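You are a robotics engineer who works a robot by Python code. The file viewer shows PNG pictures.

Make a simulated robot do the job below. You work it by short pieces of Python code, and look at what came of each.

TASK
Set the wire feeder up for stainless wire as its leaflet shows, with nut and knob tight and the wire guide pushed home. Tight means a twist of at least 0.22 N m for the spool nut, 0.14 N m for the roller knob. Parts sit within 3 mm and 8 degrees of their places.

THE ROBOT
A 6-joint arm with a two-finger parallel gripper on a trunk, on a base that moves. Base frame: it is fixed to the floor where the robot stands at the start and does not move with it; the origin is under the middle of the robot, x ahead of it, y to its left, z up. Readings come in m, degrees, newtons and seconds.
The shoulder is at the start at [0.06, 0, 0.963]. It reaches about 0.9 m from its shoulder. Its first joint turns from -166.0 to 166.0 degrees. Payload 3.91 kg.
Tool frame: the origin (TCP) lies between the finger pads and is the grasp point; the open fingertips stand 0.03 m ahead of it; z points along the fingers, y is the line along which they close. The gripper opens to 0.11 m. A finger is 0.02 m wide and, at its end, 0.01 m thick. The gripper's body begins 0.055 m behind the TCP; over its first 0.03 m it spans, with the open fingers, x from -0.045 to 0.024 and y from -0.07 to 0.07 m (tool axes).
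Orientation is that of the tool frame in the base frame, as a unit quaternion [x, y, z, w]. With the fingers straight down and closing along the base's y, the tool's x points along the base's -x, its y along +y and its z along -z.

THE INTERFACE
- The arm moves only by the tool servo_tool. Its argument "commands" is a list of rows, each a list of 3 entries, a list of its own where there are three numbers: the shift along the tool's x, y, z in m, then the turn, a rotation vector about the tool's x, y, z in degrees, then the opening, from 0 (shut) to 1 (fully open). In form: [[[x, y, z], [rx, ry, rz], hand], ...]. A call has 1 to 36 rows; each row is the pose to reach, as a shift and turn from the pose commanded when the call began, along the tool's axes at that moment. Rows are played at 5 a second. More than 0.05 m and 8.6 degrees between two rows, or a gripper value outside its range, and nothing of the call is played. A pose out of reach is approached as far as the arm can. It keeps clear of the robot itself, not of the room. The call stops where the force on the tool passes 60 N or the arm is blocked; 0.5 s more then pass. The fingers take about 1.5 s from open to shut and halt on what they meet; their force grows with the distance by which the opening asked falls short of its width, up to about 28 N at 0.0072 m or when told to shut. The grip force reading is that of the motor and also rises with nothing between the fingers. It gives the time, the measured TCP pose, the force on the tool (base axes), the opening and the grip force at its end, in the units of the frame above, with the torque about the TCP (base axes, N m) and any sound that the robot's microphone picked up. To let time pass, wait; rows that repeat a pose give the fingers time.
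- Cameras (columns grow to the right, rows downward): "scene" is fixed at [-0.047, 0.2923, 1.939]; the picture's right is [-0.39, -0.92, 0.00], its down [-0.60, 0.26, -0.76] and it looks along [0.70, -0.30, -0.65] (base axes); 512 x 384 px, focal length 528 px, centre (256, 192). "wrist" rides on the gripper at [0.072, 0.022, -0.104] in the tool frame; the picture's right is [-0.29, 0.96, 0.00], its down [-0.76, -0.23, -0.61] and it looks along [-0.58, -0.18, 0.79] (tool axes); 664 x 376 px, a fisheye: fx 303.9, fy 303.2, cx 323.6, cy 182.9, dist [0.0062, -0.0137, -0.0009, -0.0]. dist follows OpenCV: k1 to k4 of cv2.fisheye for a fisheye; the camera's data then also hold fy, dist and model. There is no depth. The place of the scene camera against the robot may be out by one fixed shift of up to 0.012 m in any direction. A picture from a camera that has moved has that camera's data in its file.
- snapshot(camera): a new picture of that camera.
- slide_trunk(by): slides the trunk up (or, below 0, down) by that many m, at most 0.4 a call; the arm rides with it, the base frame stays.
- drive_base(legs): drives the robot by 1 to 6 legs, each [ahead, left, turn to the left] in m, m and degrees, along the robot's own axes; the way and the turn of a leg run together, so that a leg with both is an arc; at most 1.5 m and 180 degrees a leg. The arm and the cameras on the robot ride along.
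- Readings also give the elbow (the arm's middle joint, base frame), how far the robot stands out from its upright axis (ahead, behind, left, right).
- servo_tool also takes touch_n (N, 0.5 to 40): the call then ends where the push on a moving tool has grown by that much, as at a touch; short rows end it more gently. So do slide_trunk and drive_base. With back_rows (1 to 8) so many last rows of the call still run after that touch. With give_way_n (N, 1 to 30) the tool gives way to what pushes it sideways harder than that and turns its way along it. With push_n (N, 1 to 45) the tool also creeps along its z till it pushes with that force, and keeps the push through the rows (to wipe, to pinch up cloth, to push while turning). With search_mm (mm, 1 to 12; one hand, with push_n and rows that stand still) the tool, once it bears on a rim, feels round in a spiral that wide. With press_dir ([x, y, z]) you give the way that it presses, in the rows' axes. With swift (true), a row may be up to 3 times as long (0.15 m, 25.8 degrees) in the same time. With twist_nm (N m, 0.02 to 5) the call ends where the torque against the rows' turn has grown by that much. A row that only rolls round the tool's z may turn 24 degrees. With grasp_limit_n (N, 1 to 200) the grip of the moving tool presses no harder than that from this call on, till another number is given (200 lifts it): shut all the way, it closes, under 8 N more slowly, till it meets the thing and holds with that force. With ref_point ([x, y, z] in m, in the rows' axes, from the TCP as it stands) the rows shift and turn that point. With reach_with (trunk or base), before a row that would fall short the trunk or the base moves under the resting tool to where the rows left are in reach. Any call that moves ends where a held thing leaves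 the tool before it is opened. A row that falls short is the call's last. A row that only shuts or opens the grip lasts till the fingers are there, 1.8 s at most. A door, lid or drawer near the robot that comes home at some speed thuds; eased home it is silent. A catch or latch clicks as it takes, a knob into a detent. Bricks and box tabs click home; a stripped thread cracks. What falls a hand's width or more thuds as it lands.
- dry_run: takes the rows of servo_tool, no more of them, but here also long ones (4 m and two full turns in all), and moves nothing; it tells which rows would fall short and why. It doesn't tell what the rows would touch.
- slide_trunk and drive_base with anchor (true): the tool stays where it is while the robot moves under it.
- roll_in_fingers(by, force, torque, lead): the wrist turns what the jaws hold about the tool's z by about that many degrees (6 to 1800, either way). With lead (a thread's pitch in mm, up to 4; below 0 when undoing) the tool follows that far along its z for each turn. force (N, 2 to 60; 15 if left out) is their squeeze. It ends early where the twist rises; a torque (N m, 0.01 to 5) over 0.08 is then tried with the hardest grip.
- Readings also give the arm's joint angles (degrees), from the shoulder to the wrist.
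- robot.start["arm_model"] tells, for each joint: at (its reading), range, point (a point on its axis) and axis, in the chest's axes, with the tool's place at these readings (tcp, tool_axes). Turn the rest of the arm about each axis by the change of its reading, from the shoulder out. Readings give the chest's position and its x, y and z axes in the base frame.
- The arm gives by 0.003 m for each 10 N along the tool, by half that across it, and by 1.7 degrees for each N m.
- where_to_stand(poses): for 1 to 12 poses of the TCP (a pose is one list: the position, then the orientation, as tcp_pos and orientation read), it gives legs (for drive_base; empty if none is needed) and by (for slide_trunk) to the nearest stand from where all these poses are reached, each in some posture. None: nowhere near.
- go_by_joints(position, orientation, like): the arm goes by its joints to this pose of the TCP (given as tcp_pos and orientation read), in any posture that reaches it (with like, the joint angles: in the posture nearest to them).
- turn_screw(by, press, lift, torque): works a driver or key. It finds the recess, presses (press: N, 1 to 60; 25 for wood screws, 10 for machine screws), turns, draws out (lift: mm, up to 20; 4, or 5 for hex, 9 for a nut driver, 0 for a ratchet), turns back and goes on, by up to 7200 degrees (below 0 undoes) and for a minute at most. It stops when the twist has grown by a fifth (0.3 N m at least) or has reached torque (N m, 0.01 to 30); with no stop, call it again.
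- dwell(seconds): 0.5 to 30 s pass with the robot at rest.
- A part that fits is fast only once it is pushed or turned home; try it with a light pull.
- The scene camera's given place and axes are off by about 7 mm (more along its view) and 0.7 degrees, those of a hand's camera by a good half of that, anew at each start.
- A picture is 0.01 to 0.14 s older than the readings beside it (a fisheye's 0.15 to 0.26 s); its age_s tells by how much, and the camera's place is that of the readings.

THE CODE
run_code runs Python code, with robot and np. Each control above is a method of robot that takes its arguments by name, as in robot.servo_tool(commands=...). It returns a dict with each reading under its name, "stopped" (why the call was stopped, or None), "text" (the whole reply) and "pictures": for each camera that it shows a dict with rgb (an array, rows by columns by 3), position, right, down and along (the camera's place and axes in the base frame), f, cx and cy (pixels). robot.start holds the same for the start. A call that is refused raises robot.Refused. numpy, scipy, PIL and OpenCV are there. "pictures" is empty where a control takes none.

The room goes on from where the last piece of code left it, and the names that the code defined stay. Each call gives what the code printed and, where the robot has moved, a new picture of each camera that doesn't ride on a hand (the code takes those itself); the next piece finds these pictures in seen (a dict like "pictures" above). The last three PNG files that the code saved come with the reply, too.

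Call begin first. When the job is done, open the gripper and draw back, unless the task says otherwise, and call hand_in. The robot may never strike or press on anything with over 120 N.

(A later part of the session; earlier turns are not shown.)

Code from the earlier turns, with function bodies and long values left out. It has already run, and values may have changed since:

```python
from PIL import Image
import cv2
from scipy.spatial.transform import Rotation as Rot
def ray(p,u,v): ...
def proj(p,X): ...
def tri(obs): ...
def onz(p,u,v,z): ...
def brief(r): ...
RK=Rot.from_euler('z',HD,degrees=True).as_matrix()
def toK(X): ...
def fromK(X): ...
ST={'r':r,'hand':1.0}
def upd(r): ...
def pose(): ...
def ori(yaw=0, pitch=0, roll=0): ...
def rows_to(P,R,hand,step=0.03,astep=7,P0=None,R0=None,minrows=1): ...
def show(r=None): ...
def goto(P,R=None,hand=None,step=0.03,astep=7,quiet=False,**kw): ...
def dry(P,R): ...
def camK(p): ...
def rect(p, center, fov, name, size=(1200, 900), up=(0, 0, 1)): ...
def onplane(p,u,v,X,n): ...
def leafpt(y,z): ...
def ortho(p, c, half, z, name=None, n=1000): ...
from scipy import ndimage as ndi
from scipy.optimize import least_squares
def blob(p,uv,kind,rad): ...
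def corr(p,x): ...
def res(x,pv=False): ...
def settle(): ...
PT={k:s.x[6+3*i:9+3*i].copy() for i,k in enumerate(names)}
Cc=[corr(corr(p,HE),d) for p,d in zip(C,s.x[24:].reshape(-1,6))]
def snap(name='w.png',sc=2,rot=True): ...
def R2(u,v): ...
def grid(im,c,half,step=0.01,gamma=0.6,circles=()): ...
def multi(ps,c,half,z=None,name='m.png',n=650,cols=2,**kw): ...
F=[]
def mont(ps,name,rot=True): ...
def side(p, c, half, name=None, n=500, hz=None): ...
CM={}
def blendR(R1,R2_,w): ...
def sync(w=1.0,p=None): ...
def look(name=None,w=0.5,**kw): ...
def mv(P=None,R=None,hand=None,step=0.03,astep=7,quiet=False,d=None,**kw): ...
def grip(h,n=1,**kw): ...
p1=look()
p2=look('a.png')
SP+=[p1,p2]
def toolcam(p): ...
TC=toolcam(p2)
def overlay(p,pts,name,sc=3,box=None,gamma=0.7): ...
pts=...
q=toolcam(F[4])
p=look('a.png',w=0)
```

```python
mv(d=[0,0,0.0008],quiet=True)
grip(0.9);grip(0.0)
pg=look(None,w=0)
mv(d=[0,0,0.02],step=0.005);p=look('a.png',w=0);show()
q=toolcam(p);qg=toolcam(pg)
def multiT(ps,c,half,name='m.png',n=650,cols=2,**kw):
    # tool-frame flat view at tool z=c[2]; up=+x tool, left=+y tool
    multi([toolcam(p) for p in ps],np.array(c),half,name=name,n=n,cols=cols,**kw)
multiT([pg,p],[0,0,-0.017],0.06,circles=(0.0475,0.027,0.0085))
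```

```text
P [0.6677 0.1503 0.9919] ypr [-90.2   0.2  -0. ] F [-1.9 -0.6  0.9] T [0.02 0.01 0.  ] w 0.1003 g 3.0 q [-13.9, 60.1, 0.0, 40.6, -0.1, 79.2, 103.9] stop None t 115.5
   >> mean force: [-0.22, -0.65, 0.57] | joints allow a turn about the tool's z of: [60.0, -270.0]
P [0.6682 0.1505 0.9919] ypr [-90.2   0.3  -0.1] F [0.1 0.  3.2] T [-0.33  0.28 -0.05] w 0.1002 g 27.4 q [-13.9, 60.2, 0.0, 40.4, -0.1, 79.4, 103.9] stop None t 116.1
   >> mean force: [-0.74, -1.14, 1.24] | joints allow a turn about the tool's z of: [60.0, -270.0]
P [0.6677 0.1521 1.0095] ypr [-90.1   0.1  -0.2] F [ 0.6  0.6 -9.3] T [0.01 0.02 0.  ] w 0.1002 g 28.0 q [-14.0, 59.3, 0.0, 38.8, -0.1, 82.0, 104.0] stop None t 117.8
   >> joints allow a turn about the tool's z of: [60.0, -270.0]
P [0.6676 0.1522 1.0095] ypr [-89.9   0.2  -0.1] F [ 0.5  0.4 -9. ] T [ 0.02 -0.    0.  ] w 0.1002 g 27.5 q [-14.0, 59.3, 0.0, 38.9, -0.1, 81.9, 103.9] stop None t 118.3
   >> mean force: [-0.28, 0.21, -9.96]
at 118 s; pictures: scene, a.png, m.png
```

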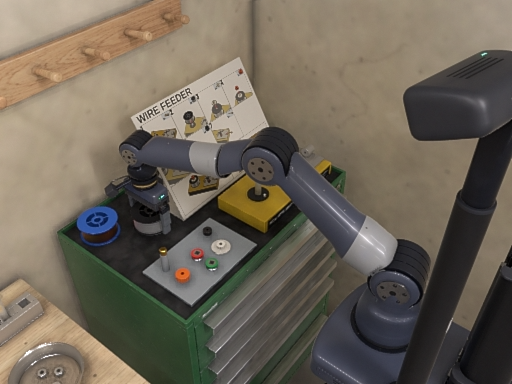

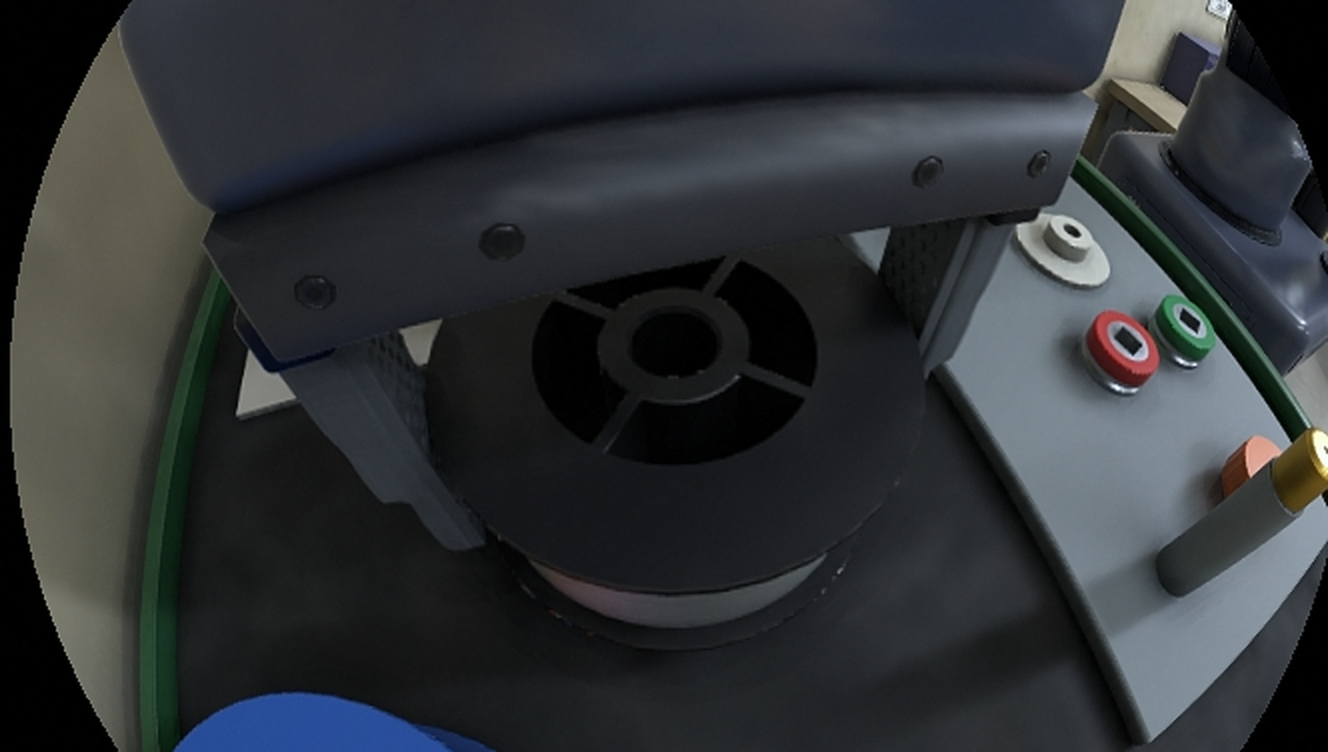

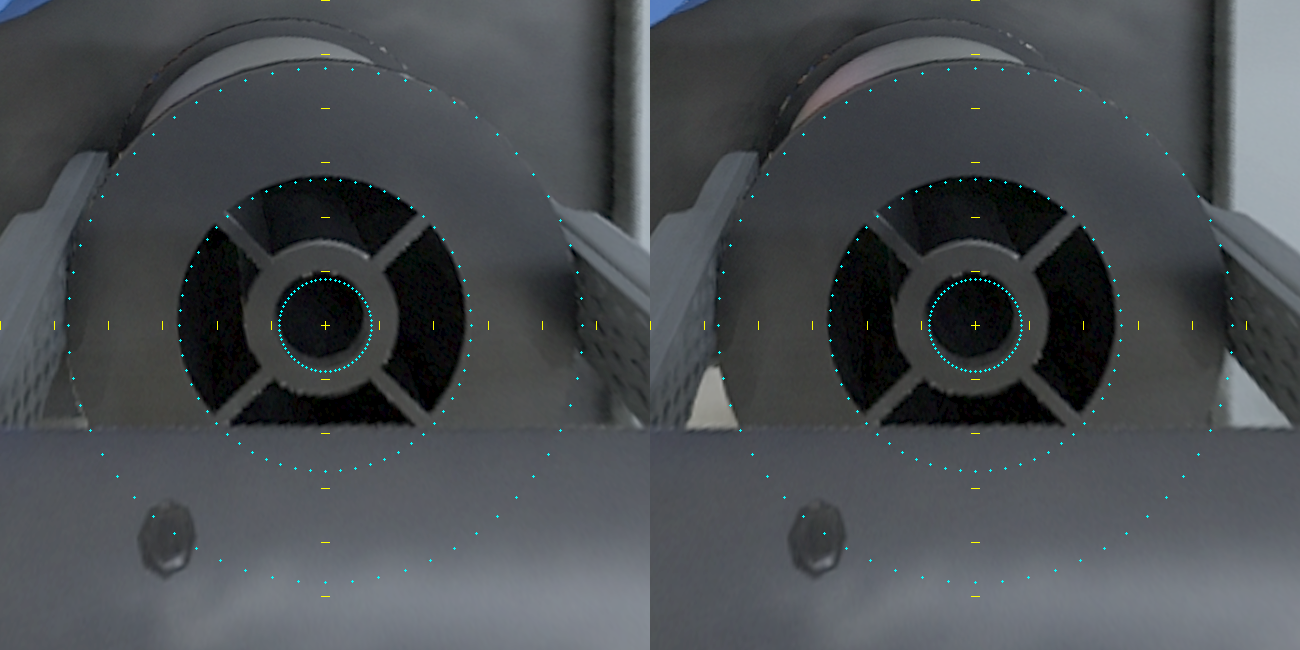

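```python
def multiT(ps,c,half,name='m.png',n=650,cols=2,**kw):
    multi([toolcam(p) for p in ps],np.array(c),half,name=name,n=n,cols=cols,**kw)
mv([0.6685,0.152,1.10],step=0.015,quiet=True)
mv([0.60,0.152,1.15],step=0.02,quiet=True)
mv([0.52,0.0,1.15],step=0.02,quiet=True)
mv([0.505,-0.086,1.15],step=0.02)
p=look('a.png',w=0);show();print(p['Pc'],CM['P'])
multiT([p],[0,0,0.029],0.06,circles=(0.0475,0.05),cols=1,n=900)
```

```text
P [ 0.5051 -0.0859  1.149 ] ypr [-90.    0.1  -0.2] F [-0.2 -0.1 -8.9] T [-0.01  0.03  0.01] w 0.1002 g 27.5 q [10.8, 24.5, 0.0, 72.5, -0.1, 83.1, 79.2] stop None t 125.8
   >> joints allow a turn about the tool's z of: [90.0, -250.0]
P [ 0.5052 -0.086   1.1489] ypr [-90.    0.1  -0.2] F [ -0.5  -0.4 -10.7] T [ 0.02 -0.01  0.01] w 0.1002 g 27.3 q [10.8, 24.5, 0.0, 72.4, -0.1, 83.1, 79.2] stop None t 126.3
   >> mean force: [0.21, 0.08, -10.49]
[ 0.5074 -0.0863  1.1488] [ 0.505 -0.086  1.15 ]
at 126 s; pictures: scene, a.png, m.png
```

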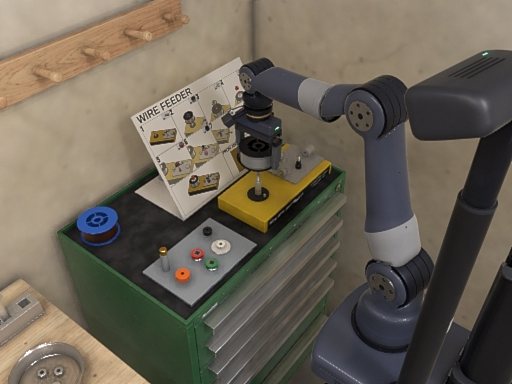

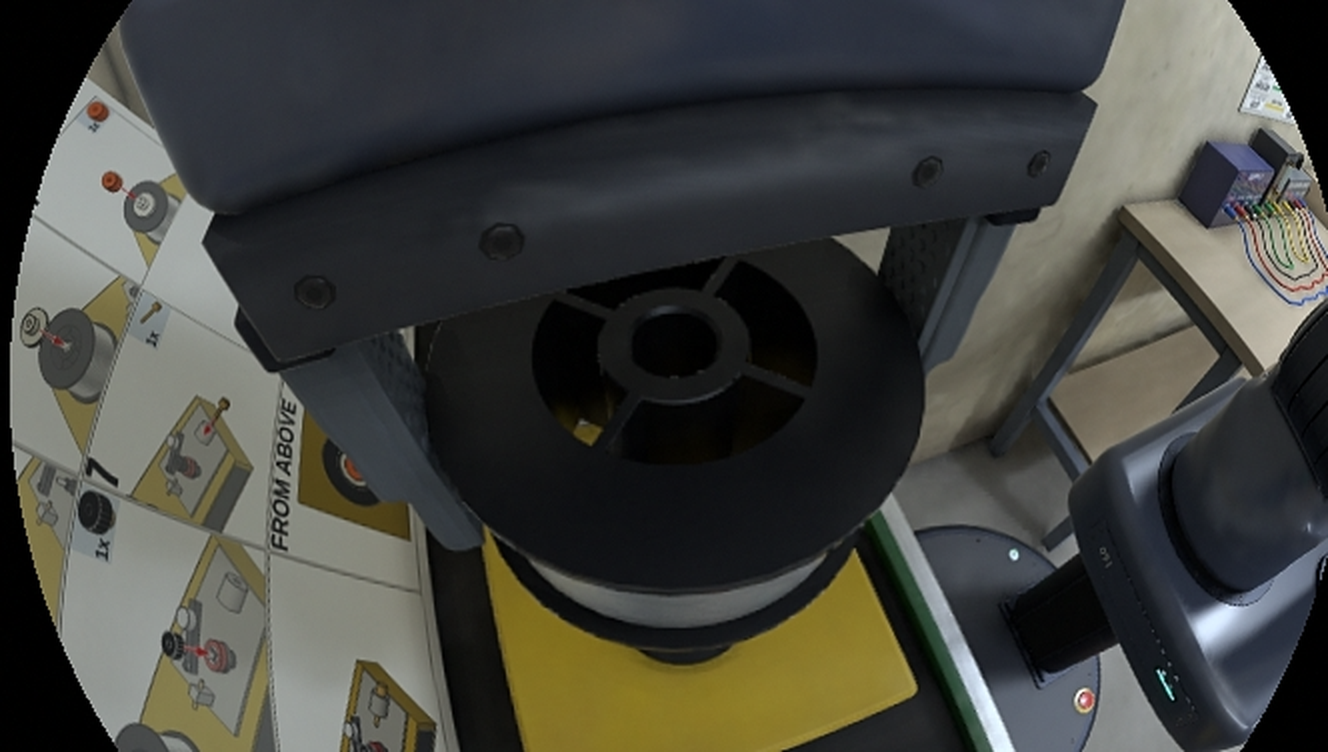

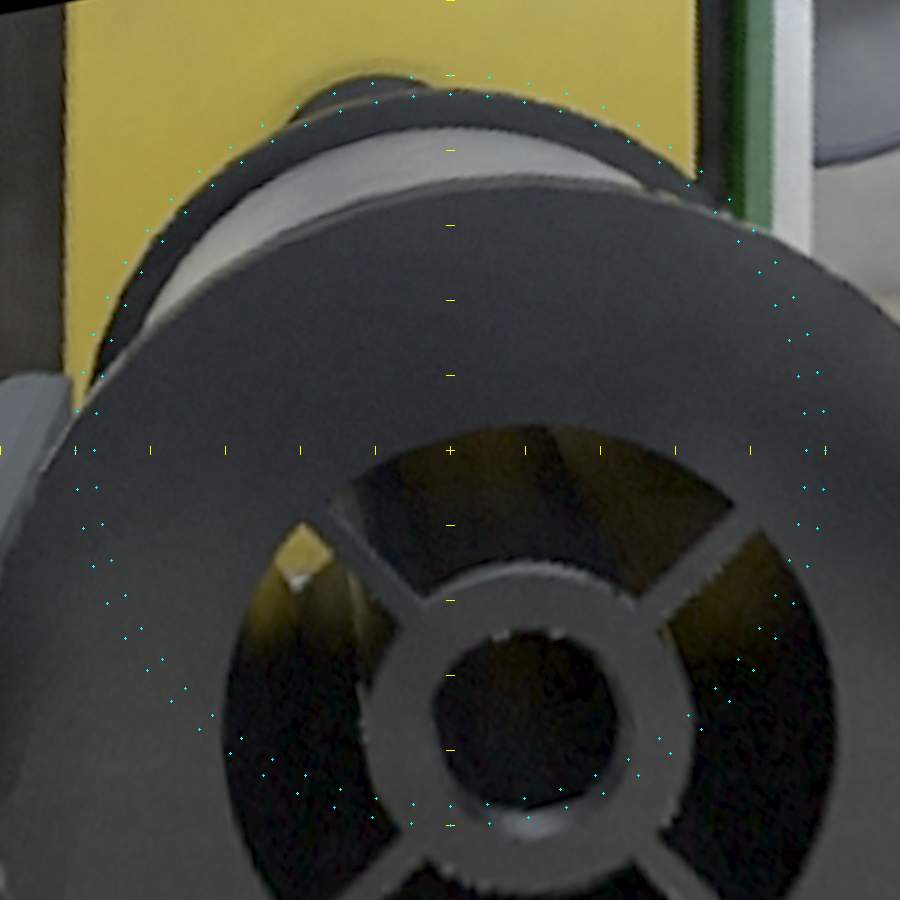

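```python
mv([0.5045,-0.0862,1.12],step=0.01,quiet=True)
p=look(None,w=0);show();print(p['Pc'],CM['P'])
multi([F[0],F[1],F[2],p],np.array([0.5048,-0.0861,1.002]),0.11,n=660,circles=(0.03,),gamma=0.8)
```

```text
P [ 0.5043 -0.0856  1.1211] ypr [-90.    0.1  -0.2] F [ 0.5 -0.5 -9.9] T [ 0.04 -0.02 -0.02] w 0.1002 g 27.7 q [10.9, 25.6, 0.0, 76.0, -0.1, 78.4, 79.1] stop None t 128.0
   >> mean force: [-0.14, 0.31, -9.63]
[ 0.5075 -0.0869  1.1211] [ 0.5045 -0.0862  1.12  ]
at 128 s; pictures: scene, m.png
```

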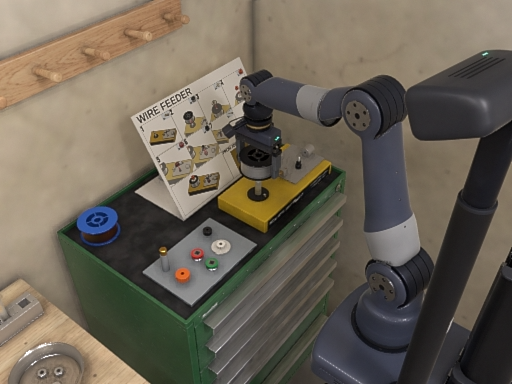

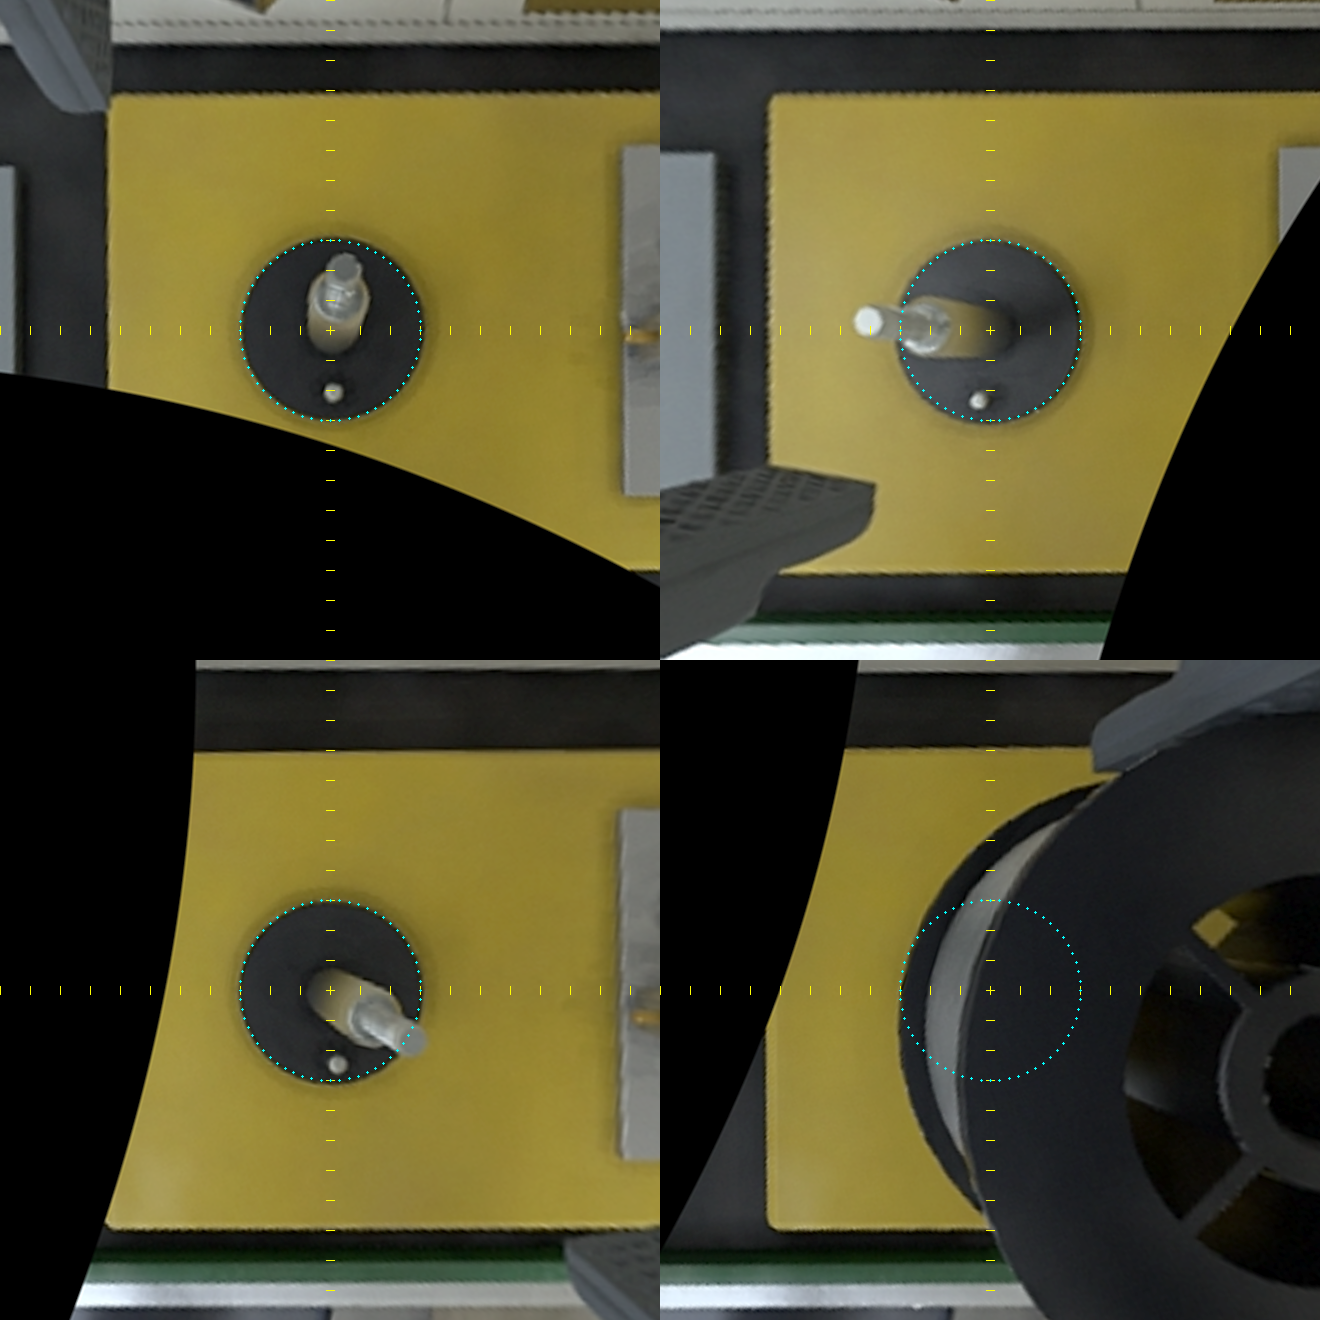

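```python
mv(d=[-0.0027,-0.0004,0],quiet=True)
mv(d=[0,0,-0.03],step=0.004,touch_n=5)
if not ST['r']['stopped']:
    mv(d=[0,0,-0.045],step=0.003,touch_n=5)
p=look('a.png',w=0);show();print(p['Pc'],CM['P'])
```

```text
P [ 0.5026 -0.0862  1.0892] ypr [-90.    0.1  -0.2] F [  0.3  -0.7 -10.6] T [ 0.04 -0.02  0.01] w 0.1002 g 28.1 q [11.1, 26.8, 0.0, 79.9, -0.1, 73.3, 78.9] stop None t 130.5
   >> joints allow a turn about the tool's z of: [90.0, -250.0]
P [ 0.5012 -0.0869  1.0852] ypr [-90.    0.2  -0.3] F [ 0.2 -0.1 -9.6] T [ 0.02 -0.   -0.01] w 0.1002 g 27.6 q [11.1, 27.2, 0.0, 80.3, -0.1, 72.6, 78.9] stop stopped in row 4: the force on the tool changed by as much as was asked; the commanded pose now lies on the row's line, as far along as the tool got t 131.8
   >> joints allow a turn about the tool's z of: [90.0, -250.0] | stopped in row 4: the force on the tool changed by as much as was asked; the commanded pose now lies on the row's line, as far along as the tool got
P [ 0.5028 -0.0869  1.084 ] ypr [-90.1   0.1  -0.1] F [ -0.5  -0.3 -10.2] T [ 0.01 -0.02 -0.02] w 0.1002 g 28.0 q [11.0, 27.2, 0.0, 80.2, -0.1, 72.6, 79.1] stop None t 132.3
   >> mean force: [-0.26, 0.23, -10.03]
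[ 0.5041 -0.0861  1.0843] [ 0.5012 -0.0869  1.0852]
at 132 s; pictures: scene, a.png
```

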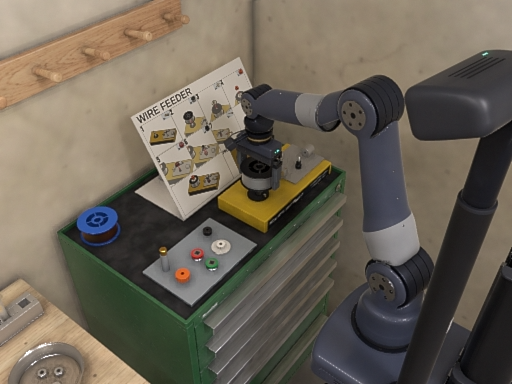

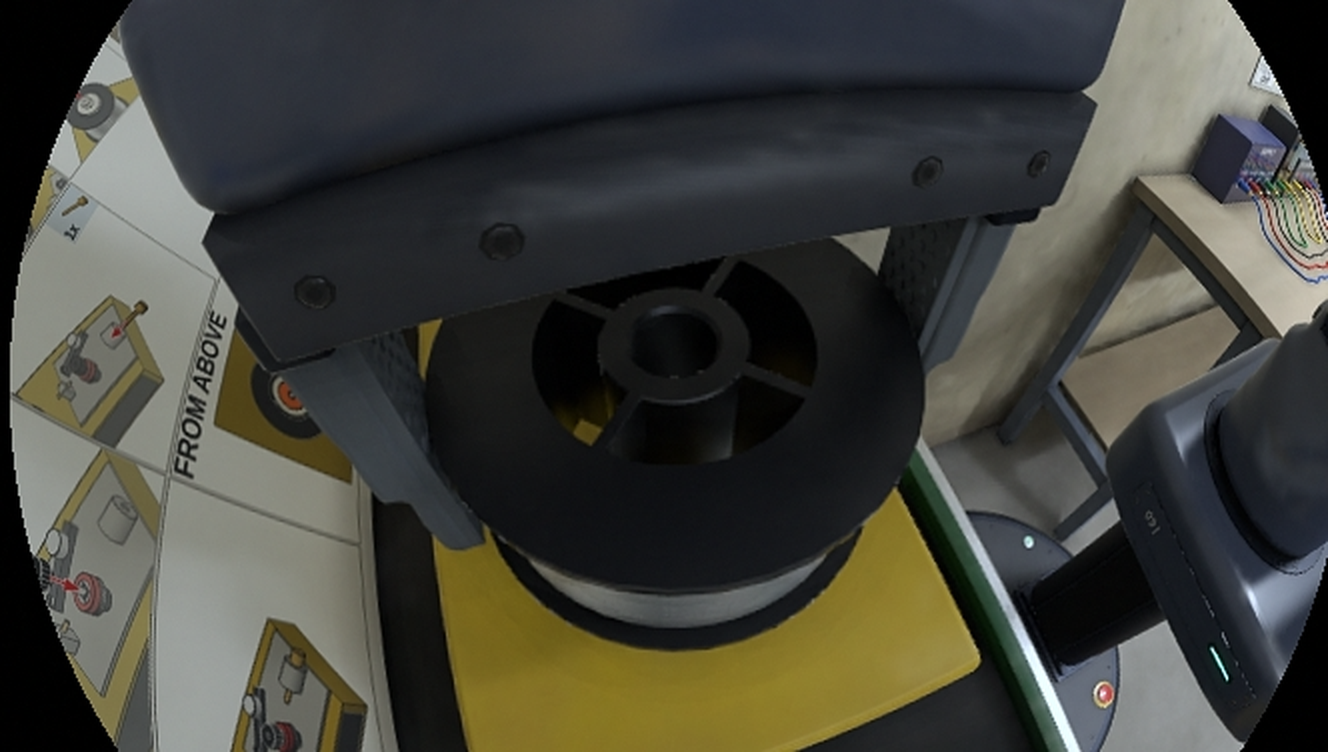

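```python
import re
def meanF(sec=0.6):
    r=upd(robot.dwell(seconds=sec))
    return np.array(r['mean force'])@RK
for i in range(4):
    mv(d=[0,0,-0.001],quiet=True); f=meanF(); print(pose()[0],f,np.array(ST['r']['ft_torque'])@RK)
    if f[2]>-2: break
```

```text
[ 0.5022 -0.0861  1.0834] [ 0.8354  1.3558 -8.13  ] [ 0.0216 -0.0231 -0.05  ]
[ 0.5024 -0.0859  1.0831] [ 0.7098  2.7425 -5.23  ] [ 0.1239 -0.0442 -0.02  ]
[ 0.5024 -0.0858  1.0829] [ 0.9726  3.1233 -3.37  ] [ 0.1279 -0.0578  0.    ]
[ 0.5024 -0.0833  1.0823] [ 0.9262  4.8877 -3.54  ] [ 0.2173 -0.0607  0.    ]
at 136 s; pictures: scene
```

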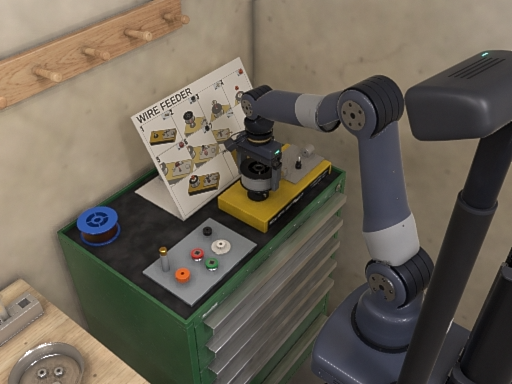

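```python
mv(d=[0.0002,0.001,0],quiet=True); f=meanF(); print(pose()[0],f)
for i in range(10):
    dd=np.clip(f[:2]*0.00018,-0.0006,0.0006)*(np.abs(f[:2])>0.7)
    mv(d=[dd[0],dd[1],-0.0015 if f[2]<-5 else 0],quiet=True); f=meanF(); print(pose()[0],f,np.array(ST['r']['ft_torque'])@RK)
```

```text
[ 0.5025 -0.0832  1.0823] [ 0.9034  3.0584 -5.69  ]
[ 0.5016 -0.0832  1.0802] [ 1.4253  3.2878 -9.26  ] [ 0.1015 -0.0435 -0.03  ]
[ 0.5025 -0.0832  1.0778] [ 1.1174  3.0337 -9.07  ] [ 0.107  -0.0124 -0.01  ]
[ 0.5034 -0.0829  1.0765] [  0.3174  -0.1489 -10.53  ] [ 0.004  -0.0136  0.    ]
[ 0.504  -0.0837  1.0739] [  0.219    0.1317 -10.17  ] [ 0.0095  0.0176 -0.04  ]
[ 0.5031 -0.0836  1.0736] [  0.4144  -0.0535 -10.4   ] [0.0407 0.0121 0.    ]
[ 0.5032 -0.0842  1.0705] [-0.2729 -0.0002 -9.96  ] [-0.0007 -0.0223 -0.03  ]
[ 0.5029 -0.0824  1.0697] [ -0.5767   0.5733 -10.33  ] [ 0.0326  0.0392 -0.02  ]
[ 0.503  -0.083   1.0696] [ -0.1807  -0.3343 -10.32  ] [0.0359 0.0033 0.02  ]
[ 0.503  -0.0839  1.0687] [-0.3385  0.8878 -9.89  ] [0.0095 0.0176 0.02  ]
[ 0.5039 -0.0833  1.0662] [-0.0309  0.1531 -9.66  ] [ 0.0048  0.0088 -0.02  ]
at 148 s; pictures: scene
```

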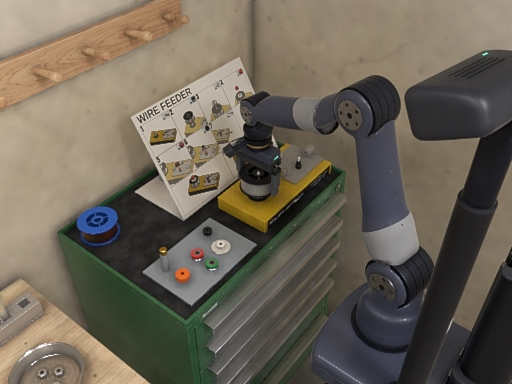

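```python
mv(d=[0,0,-0.02],step=0.003,touch_n=5);f=meanF();print(f)
if not ST['r']['stopped']:
    mv(d=[0,0,-0.02],step=0.002,touch_n=6);f=meanF();print(f)
p=look('a.png',w=0);print(p['Pc'],CM['P'])
```

```text
P [ 0.5027 -0.0841  1.0452] ypr [-90.    0.2  -0. ] F [  0.    0.  -10.1] T [-0.01  0.04  0.02] w 0.1002 g 27.7 q [10.6, 30.0, 0.0, 83.5, -0.1, 66.6, 79.4] stop None t 150.4
   >> joints allow a turn about the tool's z of: [90.0, -250.0]
[-0.4503  0.4708 -9.77  ]
P [ 0.5024 -0.0824  1.0394] ypr [-90.1   0.3  -0.2] F [  0.9   0.1 -10.2] T [-0.03  0.01  0.  ] w 0.1002 g 27.5 q [10.5, 30.2, 0.0, 84.1, -0.2, 65.8, 79.5] stop stopped in row 6: the force on the tool changed by as much as was asked; the commanded pose now lies on the row's line, as far along as the tool got t 152.6
   >> joints allow a turn about the tool's z of: [90.0, -250.0] | stopped in row 6: the force on the tool changed by as much as was asked; the commanded pose now lies on the row's line, as far along as the tool got
[ -0.0191  -0.8764 -10.28  ]
[ 0.5041 -0.0827  1.0404] [ 0.5024 -0.0824  1.0394]
at 154 s; pictures: scene, a.png
```

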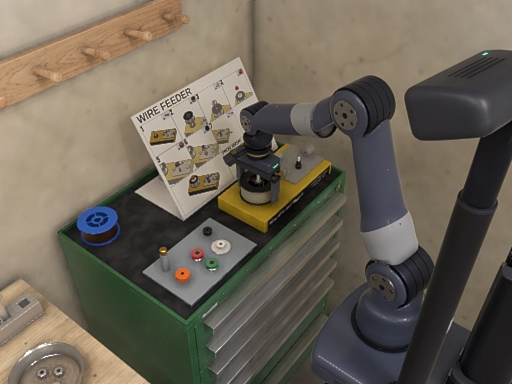

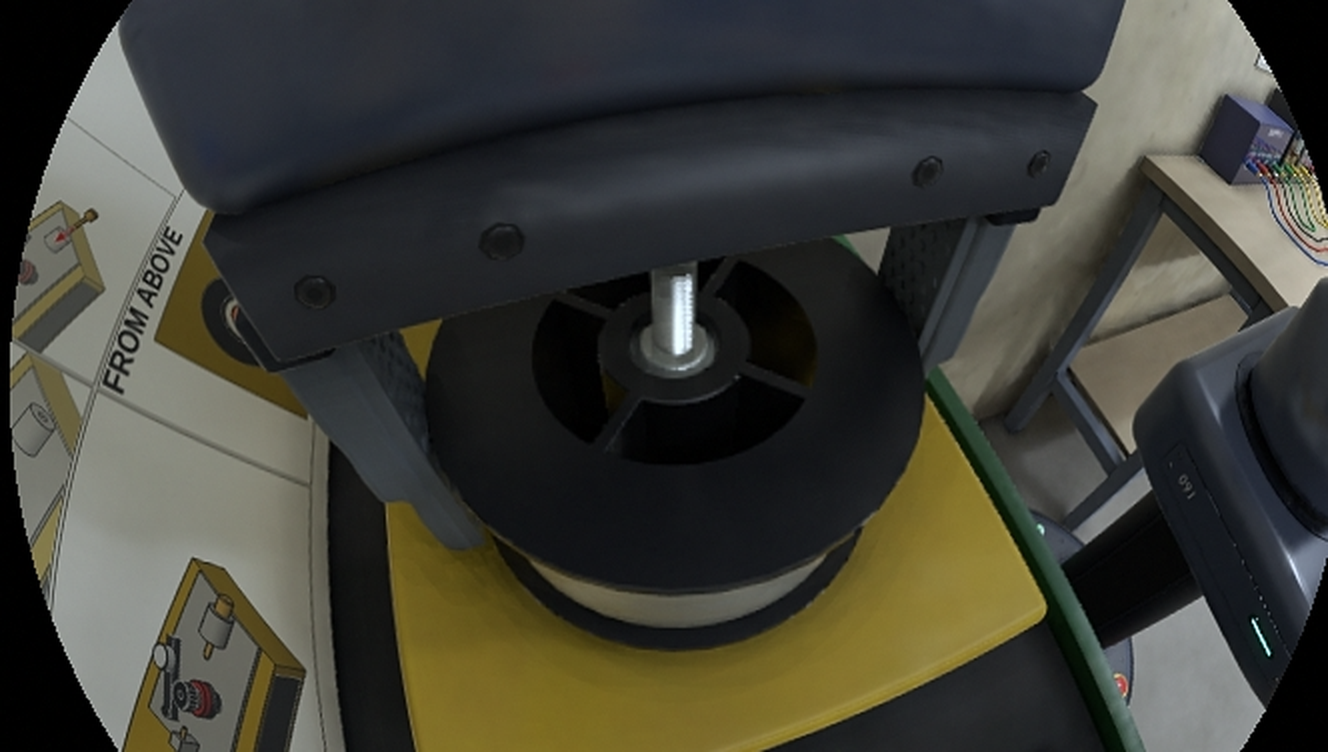

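```python
for i in range(5):
    mv(d=[0,0,-0.001],quiet=True); f=meanF(); print(pose()[0],f,np.array(ST['r']['ft_torque'])@RK)
    if f[2]>0: break
```

```text
[ 0.5033 -0.0825  1.0408] [ 0.1524 -0.4121 -7.69  ] [ 0.0019 -0.0806  0.    ]
[ 0.5035 -0.0828  1.0408] [-0.1941  0.9235 -5.    ] [ 0.1476 -0.0003 -0.03  ]
[ 0.5035 -0.0826  1.0408] [ 1.2874 -0.4574 -1.94  ] [0.126  0.0228 0.03  ]
[ 0.5033 -0.0824  1.0408] [ 1.2857 -0.6497  1.38  ] [ 0.057 -0.315  0.05 ]
at 158 s; pictures: scene
```

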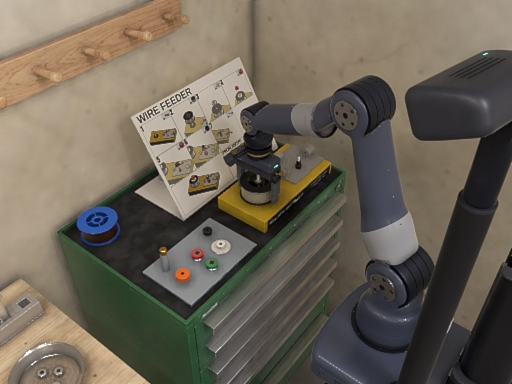

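```python
grip(1.0)
mv(d=[0,0,0.03],step=0.005,quiet=True);mv(d=[0,0,0.06],step=0.02,quiet=True)
pa=look(None,w=0.7)
mv([0.46,-0.086,1.13],ori(0,0),quiet=True);pb=look(None)
mv([0.44,-0.086,1.08],ori(0,40),quiet=True);pc=look('a.png');show()
multi([pa,pb],np.array([0.5048,-0.0861,1.052]),0.06,circles=(0.05,0.0085))
```

```text
P [ 0.5019 -0.0826  1.0398] ypr [-90.    0.2  -0.1] F [-0.  -0.4 -0.2] T [-0.   -0.02  0.03] w 0.1099 g 0.0 q [10.6, 30.2, 0.0, 84.1, -0.2, 65.7, 79.4] stop None t 158.6
   >> mean force: [0.08, 0.5, -3.14] | joints allow a turn about the tool's z of: [90.0, -250.0]
P [ 0.4405 -0.0849  1.0792] ypr [ 0.2 40.1  0. ] F [ 0.4  0.1 -0.3] T [-0.02  0.    0.02] w 0.1099 g 0.1 q [19.2, 4.6, 0.0, 118.8, 35.3, 21.9, -48.4] stop None t 168.7
   >> mean force: [0.39, 0.01, 0.39]
at 169 s; pictures: scene, a.png, m.png
```

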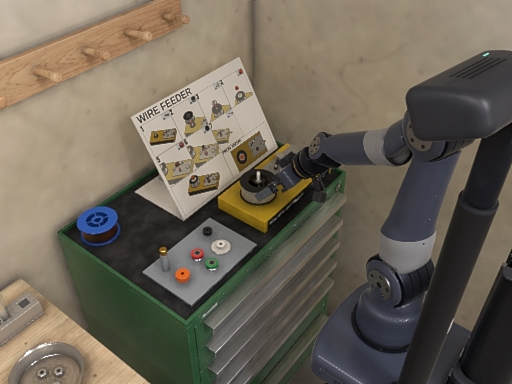

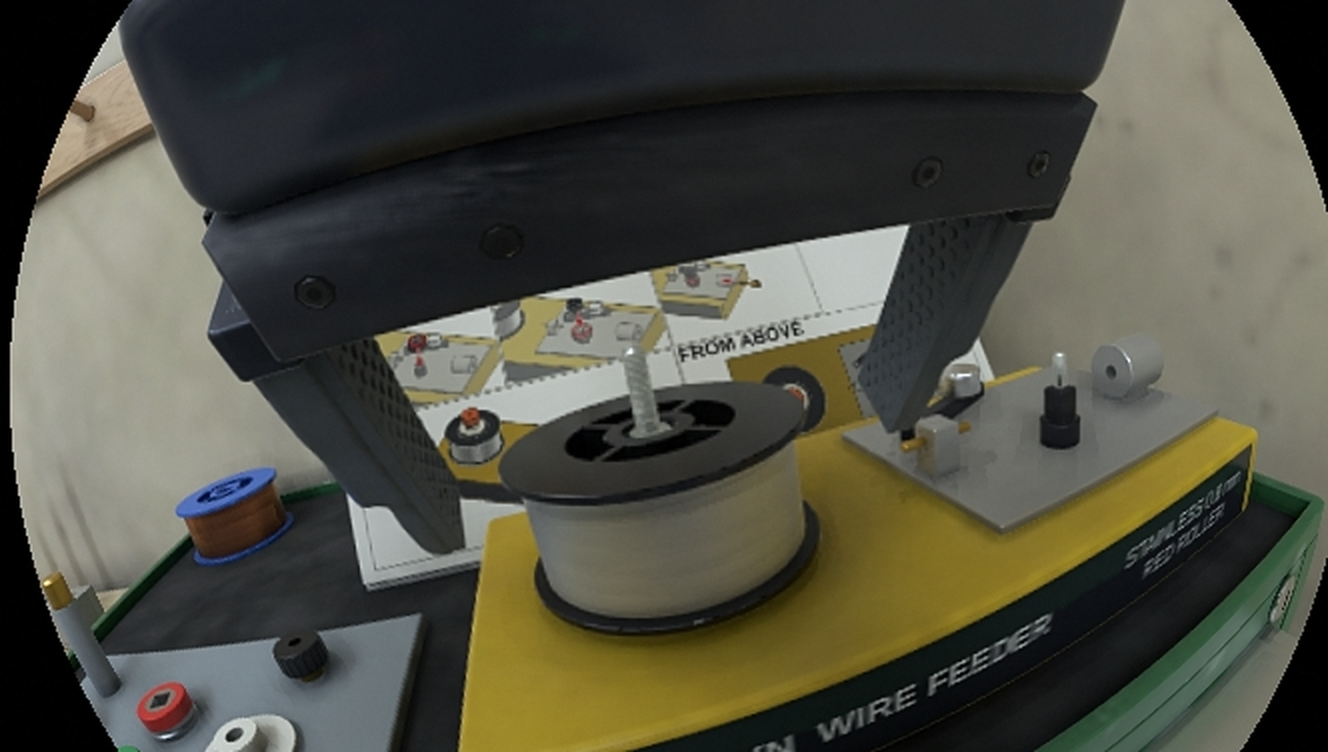

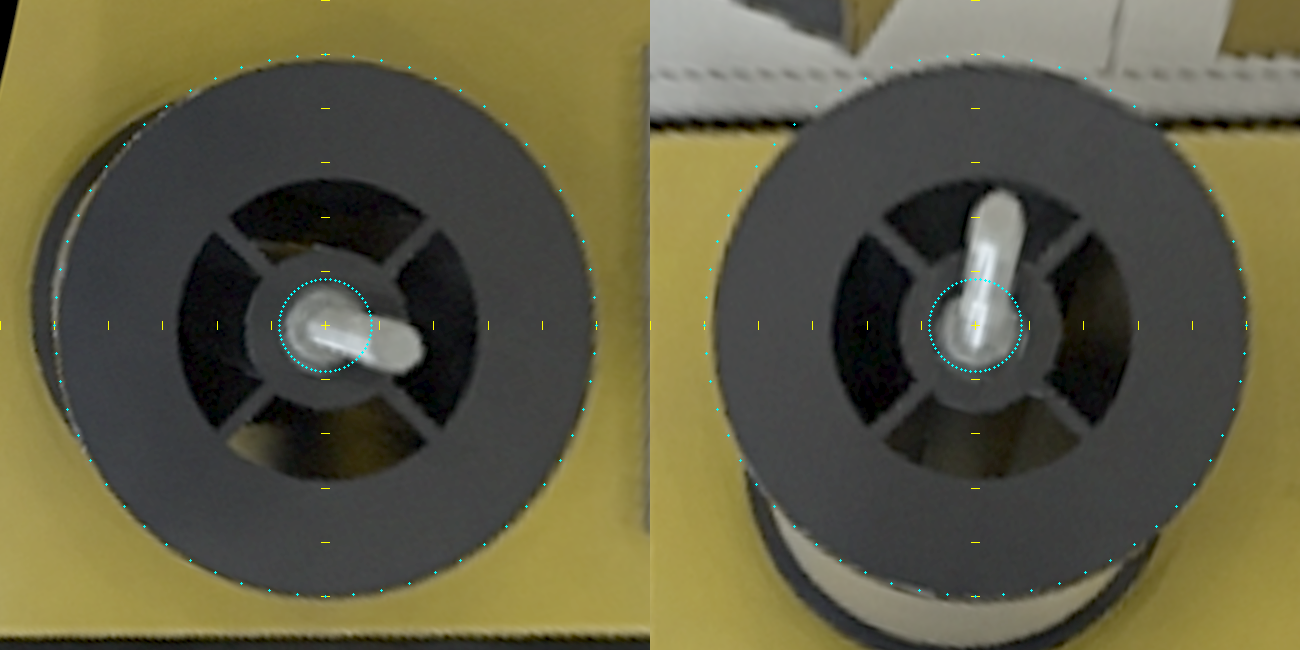

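```python
def sides(ps,cs,half,name='m.png',n=400,cols=3,step=0.005,gamma=0.7):
    ims=[grid(side(p,np.array(c,float),half,n=n),c,half,step=step,gamma=gamma) for p,c in zip(ps,cs)]
    while len(ims)%cols: ims.append(np.zeros_like(ims[0]))
    Image.fromarray(np.vstack([np.hstack(ims[i:i+cols]) for i in range(0,len(ims),cols)])).save(name)
ks=['white','orange','red','black']
ims=[grid(ortho(Cc[10],PT[k],0.03,PT[k][2],None,480),PT[k],0.03,step=0.005,gamma=0.8) for k in ks]
Image.fromarray(np.vstack([np.hstack(ims[:2]),np.hstack(ims[2:])])).save('a.png')
sides([Cc[6]]*4+[pc,pc],[PT[k] for k in ks]+[PT['black'],PT['guide']],0.035,'b.png',n=430)
print(PT)
```

```text
{'orange': array([0.4806, 0.2295, 0.986 ]), 'red': array([0.5026, 0.1562, 0.9799]), 'green': array([0.4539, 0.1575, 0.9801]), 'white': array([0.478 , 0.0973, 0.9792]), 'guide': array([0.5337, 0.2331, 1.0369]), 'black': array([0.5349, 0.0839, 0.984 ]), 'spool': array([0.6665, 0.1504, 1.0094])}
at 169 s; pictures: a.png, b.png
```

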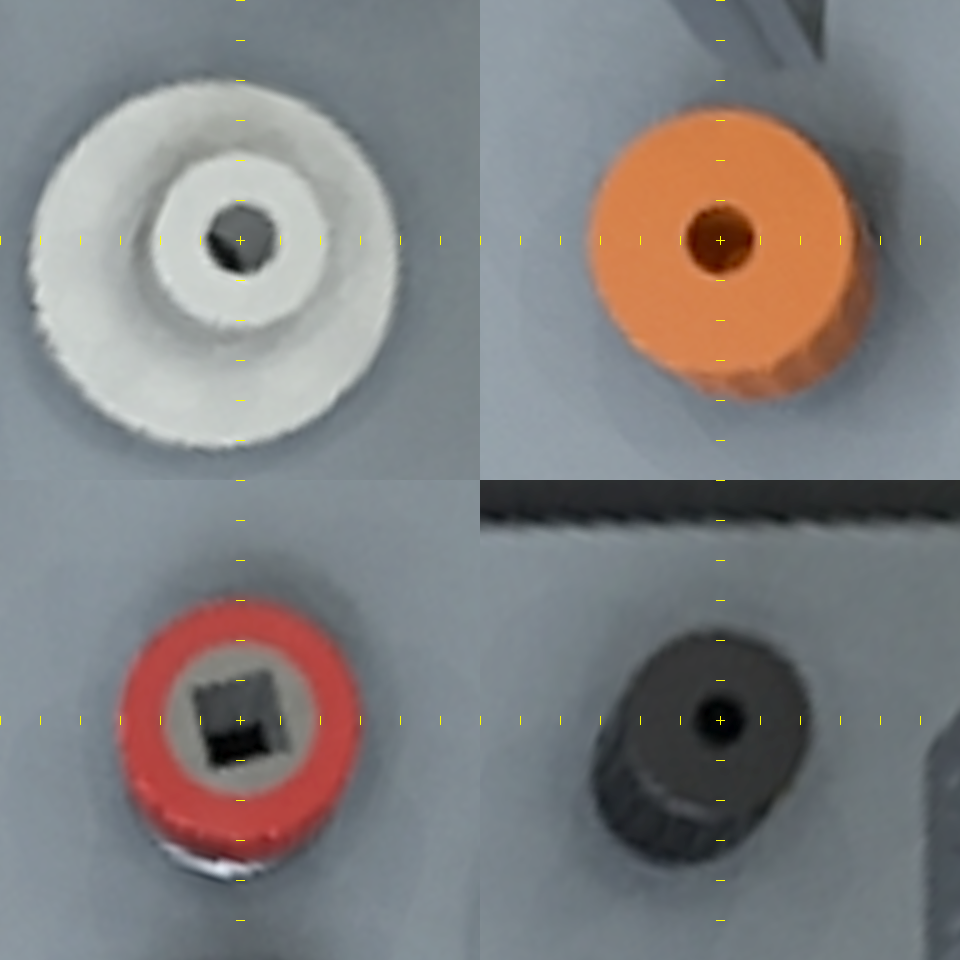

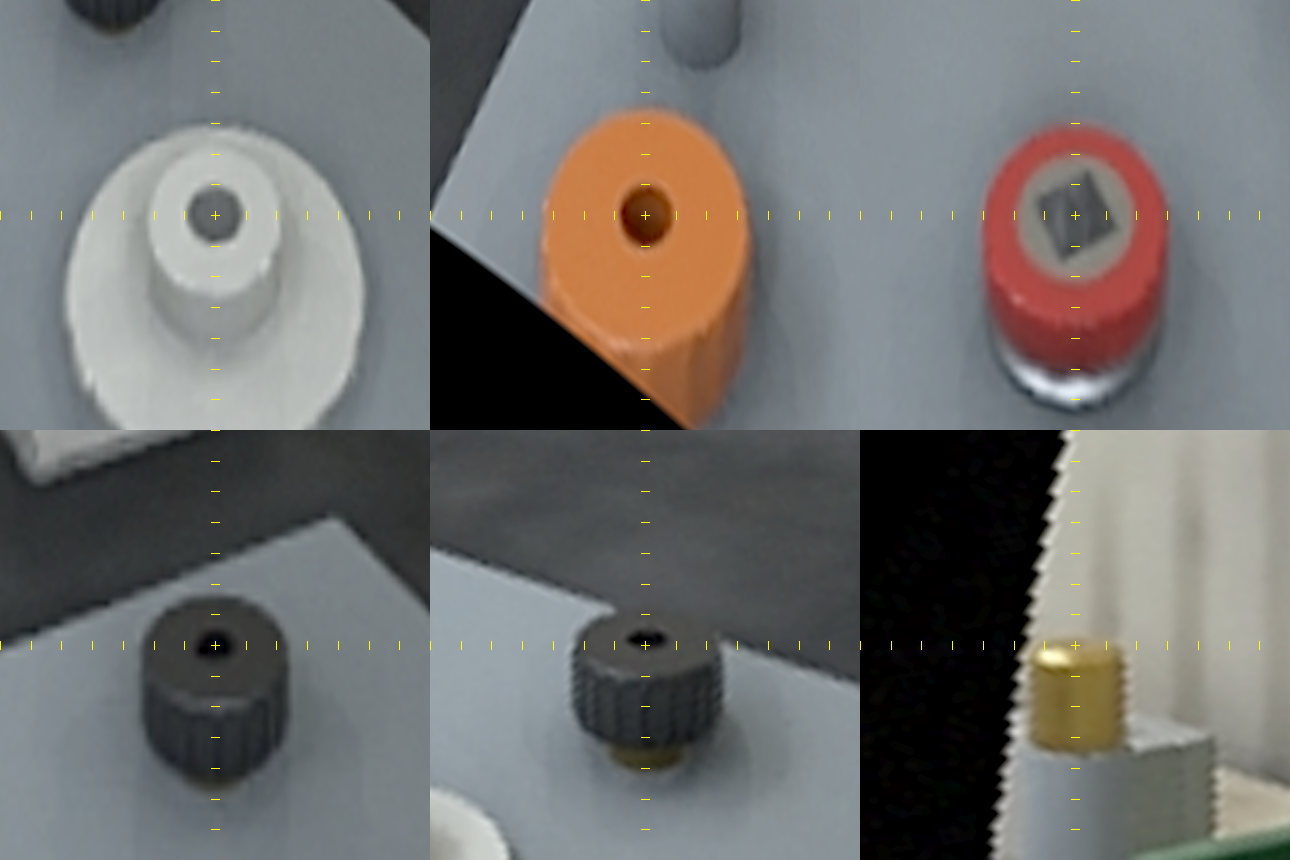

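```python
def sample(p,X):
    m=proj(p,X).astype(np.float32)
    return cv2.remap(p['rgb'].astype(np.float32),m[...,0],m[...,1],cv2.INTER_CUBIC)
def fitcirc(p,c,r0,dr=0.002,sign=1,ch=None,angs=None,it=3):
    c=np.array(c,float).copy()
    angs=np.radians(np.arange(0,360,6) if angs is None else np.array(angs))
    for k in range(it):
        rs=np.linspace(max(r0-dr,0.0003),r0+dr,61)
        X=np.stack([c[0]+np.cos(angs)[:,None]*rs,c[1]+np.sin(angs)[:,None]*rs,np.full((len(angs),61),c[2])],-1)
        im=sample(p,X); f=im.mean(-1) if ch is None else im@np.array(ch,np.float32)
        g=ndi.gaussian_filter1d(f,2,axis=1,order=1)*sign
        j=g.argmax(1); pts=X[np.arange(len(angs)),j,:2]
        s_=least_squares(lambda x:np.hypot(pts[:,0]-x[0],pts[:,1]-x[1])-x[2],[c[0],c[1],r0],loss='cauchy',f_scale=0.0002)
        c[:2]=s_.x[:2]; r=s_.x[2]
    return c,r,np.median(np.abs(s_.fun))
mv([0.44,-0.05,1.14],ori(0,15),quiet=True)
mv([0.478,0.097,1.12],ori(0,0),hand=0.42,quiet=True)
mv([0.478,0.0973,1.03],quiet=True);p=look('a.png',w=0.8);show()
c,r_,e=fitcirc(p,PT['white'],0.0044,0.003);print(c,r_,e,p['Pc'],CM['P'])
multi([p],c,0.03,circles=(r_,0.011),cols=1,step=0.005)
```

```text
P [0.4762 0.098  1.0317] ypr [-0.2  0.   0.1] F [-0.  -0.9 -0.4] T [-0.   -0.01  0.  ] w 0.0467 g 0.0 q [-13.2, 27.7, 0.0, 89.7, 0.0, 62.3, 13.3] stop None t 173.7
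   >> mean force: [0.12, -0.35, -0.09]
[0.479  0.0966 0.9792] 0.004541656075115588 5.728294025130181e-05 [0.4776 0.0968 1.0323] [0.4773 0.0972 1.0317]
at 174 s; pictures: scene, a.png, m.png
```

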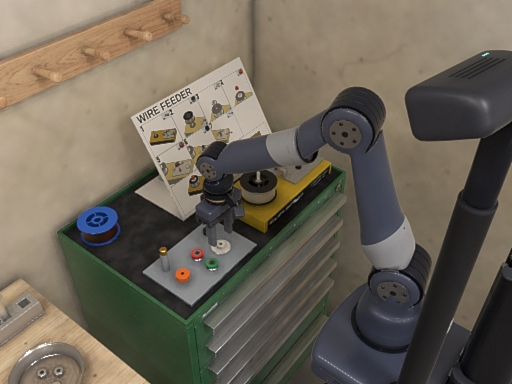

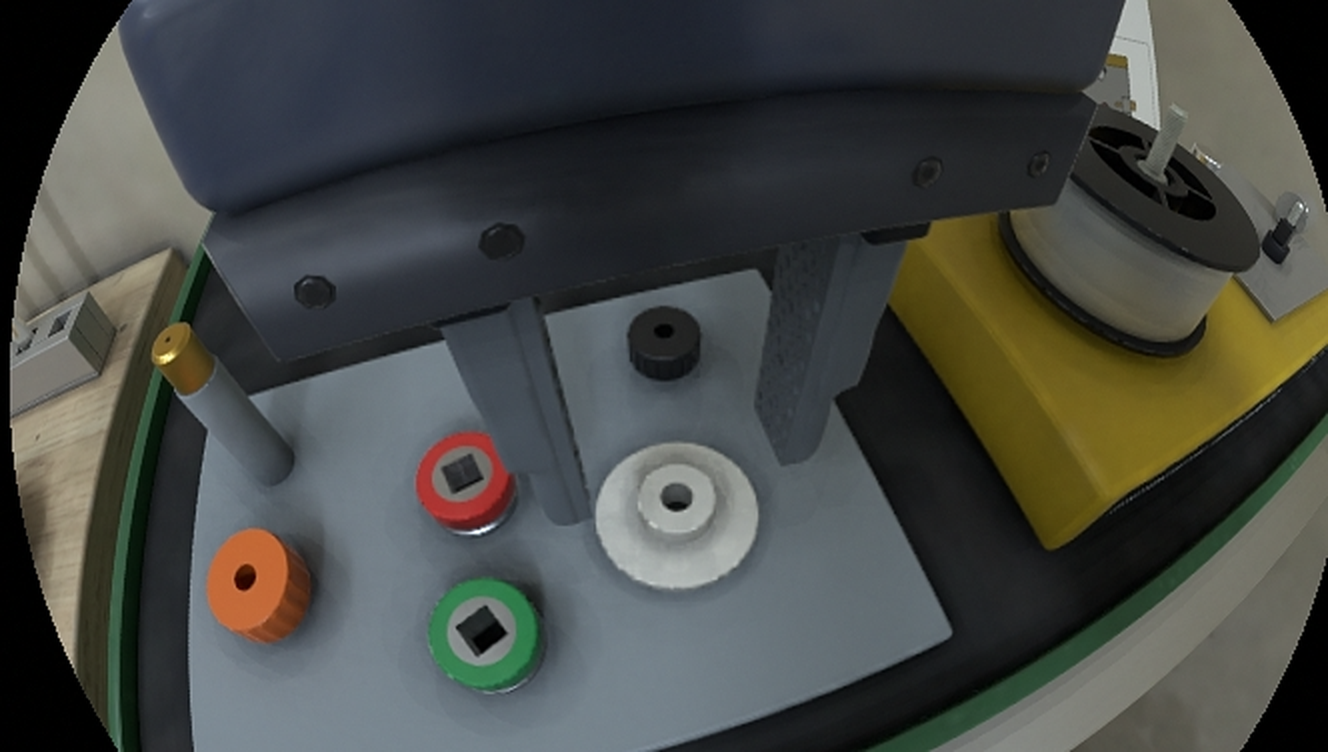

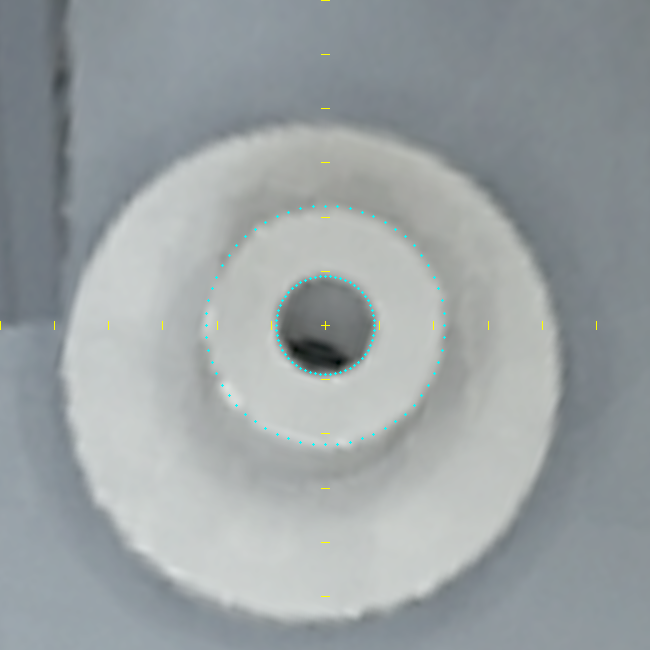

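```python
mv([0.4783,0.0970,1.012],ori(0,0),hand=0.3,step=0.01,quiet=True)
mv(d=[0,0,-0.02],step=0.002,touch_n=2.5)
p=look(None,w=0.7);print(p['Pc'],p['P'])
c,r_,e=fitcirc(p,PT['white'],0.0044,0.003);print(c,r_,e,c-p['Pc'])
```

```text
P [0.4783 0.0985 1.0018] ypr [ 0.2  0.1 -0. ] F [ 0.6 -0.2 -0.1] T [ 0.03 -0.01  0.01] w 0.0323 g 0.0 q [-13.0, 30.6, 0.0, 91.2, 0.0, 58.1, 12.9] stop stopped in row 7: the force on the tool changed by as much as was asked; the commanded pose now lies on the row's line, as far along as the tool got t 176.5
   >> joints allow a turn about the tool's z of: [160.0, -180.0] | stopped in row 7: the force on the tool changed by as much as was asked; the commanded pose now lies on the row's line, as far along as the tool got
[0.4781 0.0956 1.0014] [0.4784 0.0985 1.0019]
[0.4772 0.0965 0.9792] 0.0045294971864545015 5.5892659620559657e-05 [-0.0009  0.0008 -0.0223]
at 177 s; pictures: scene
```

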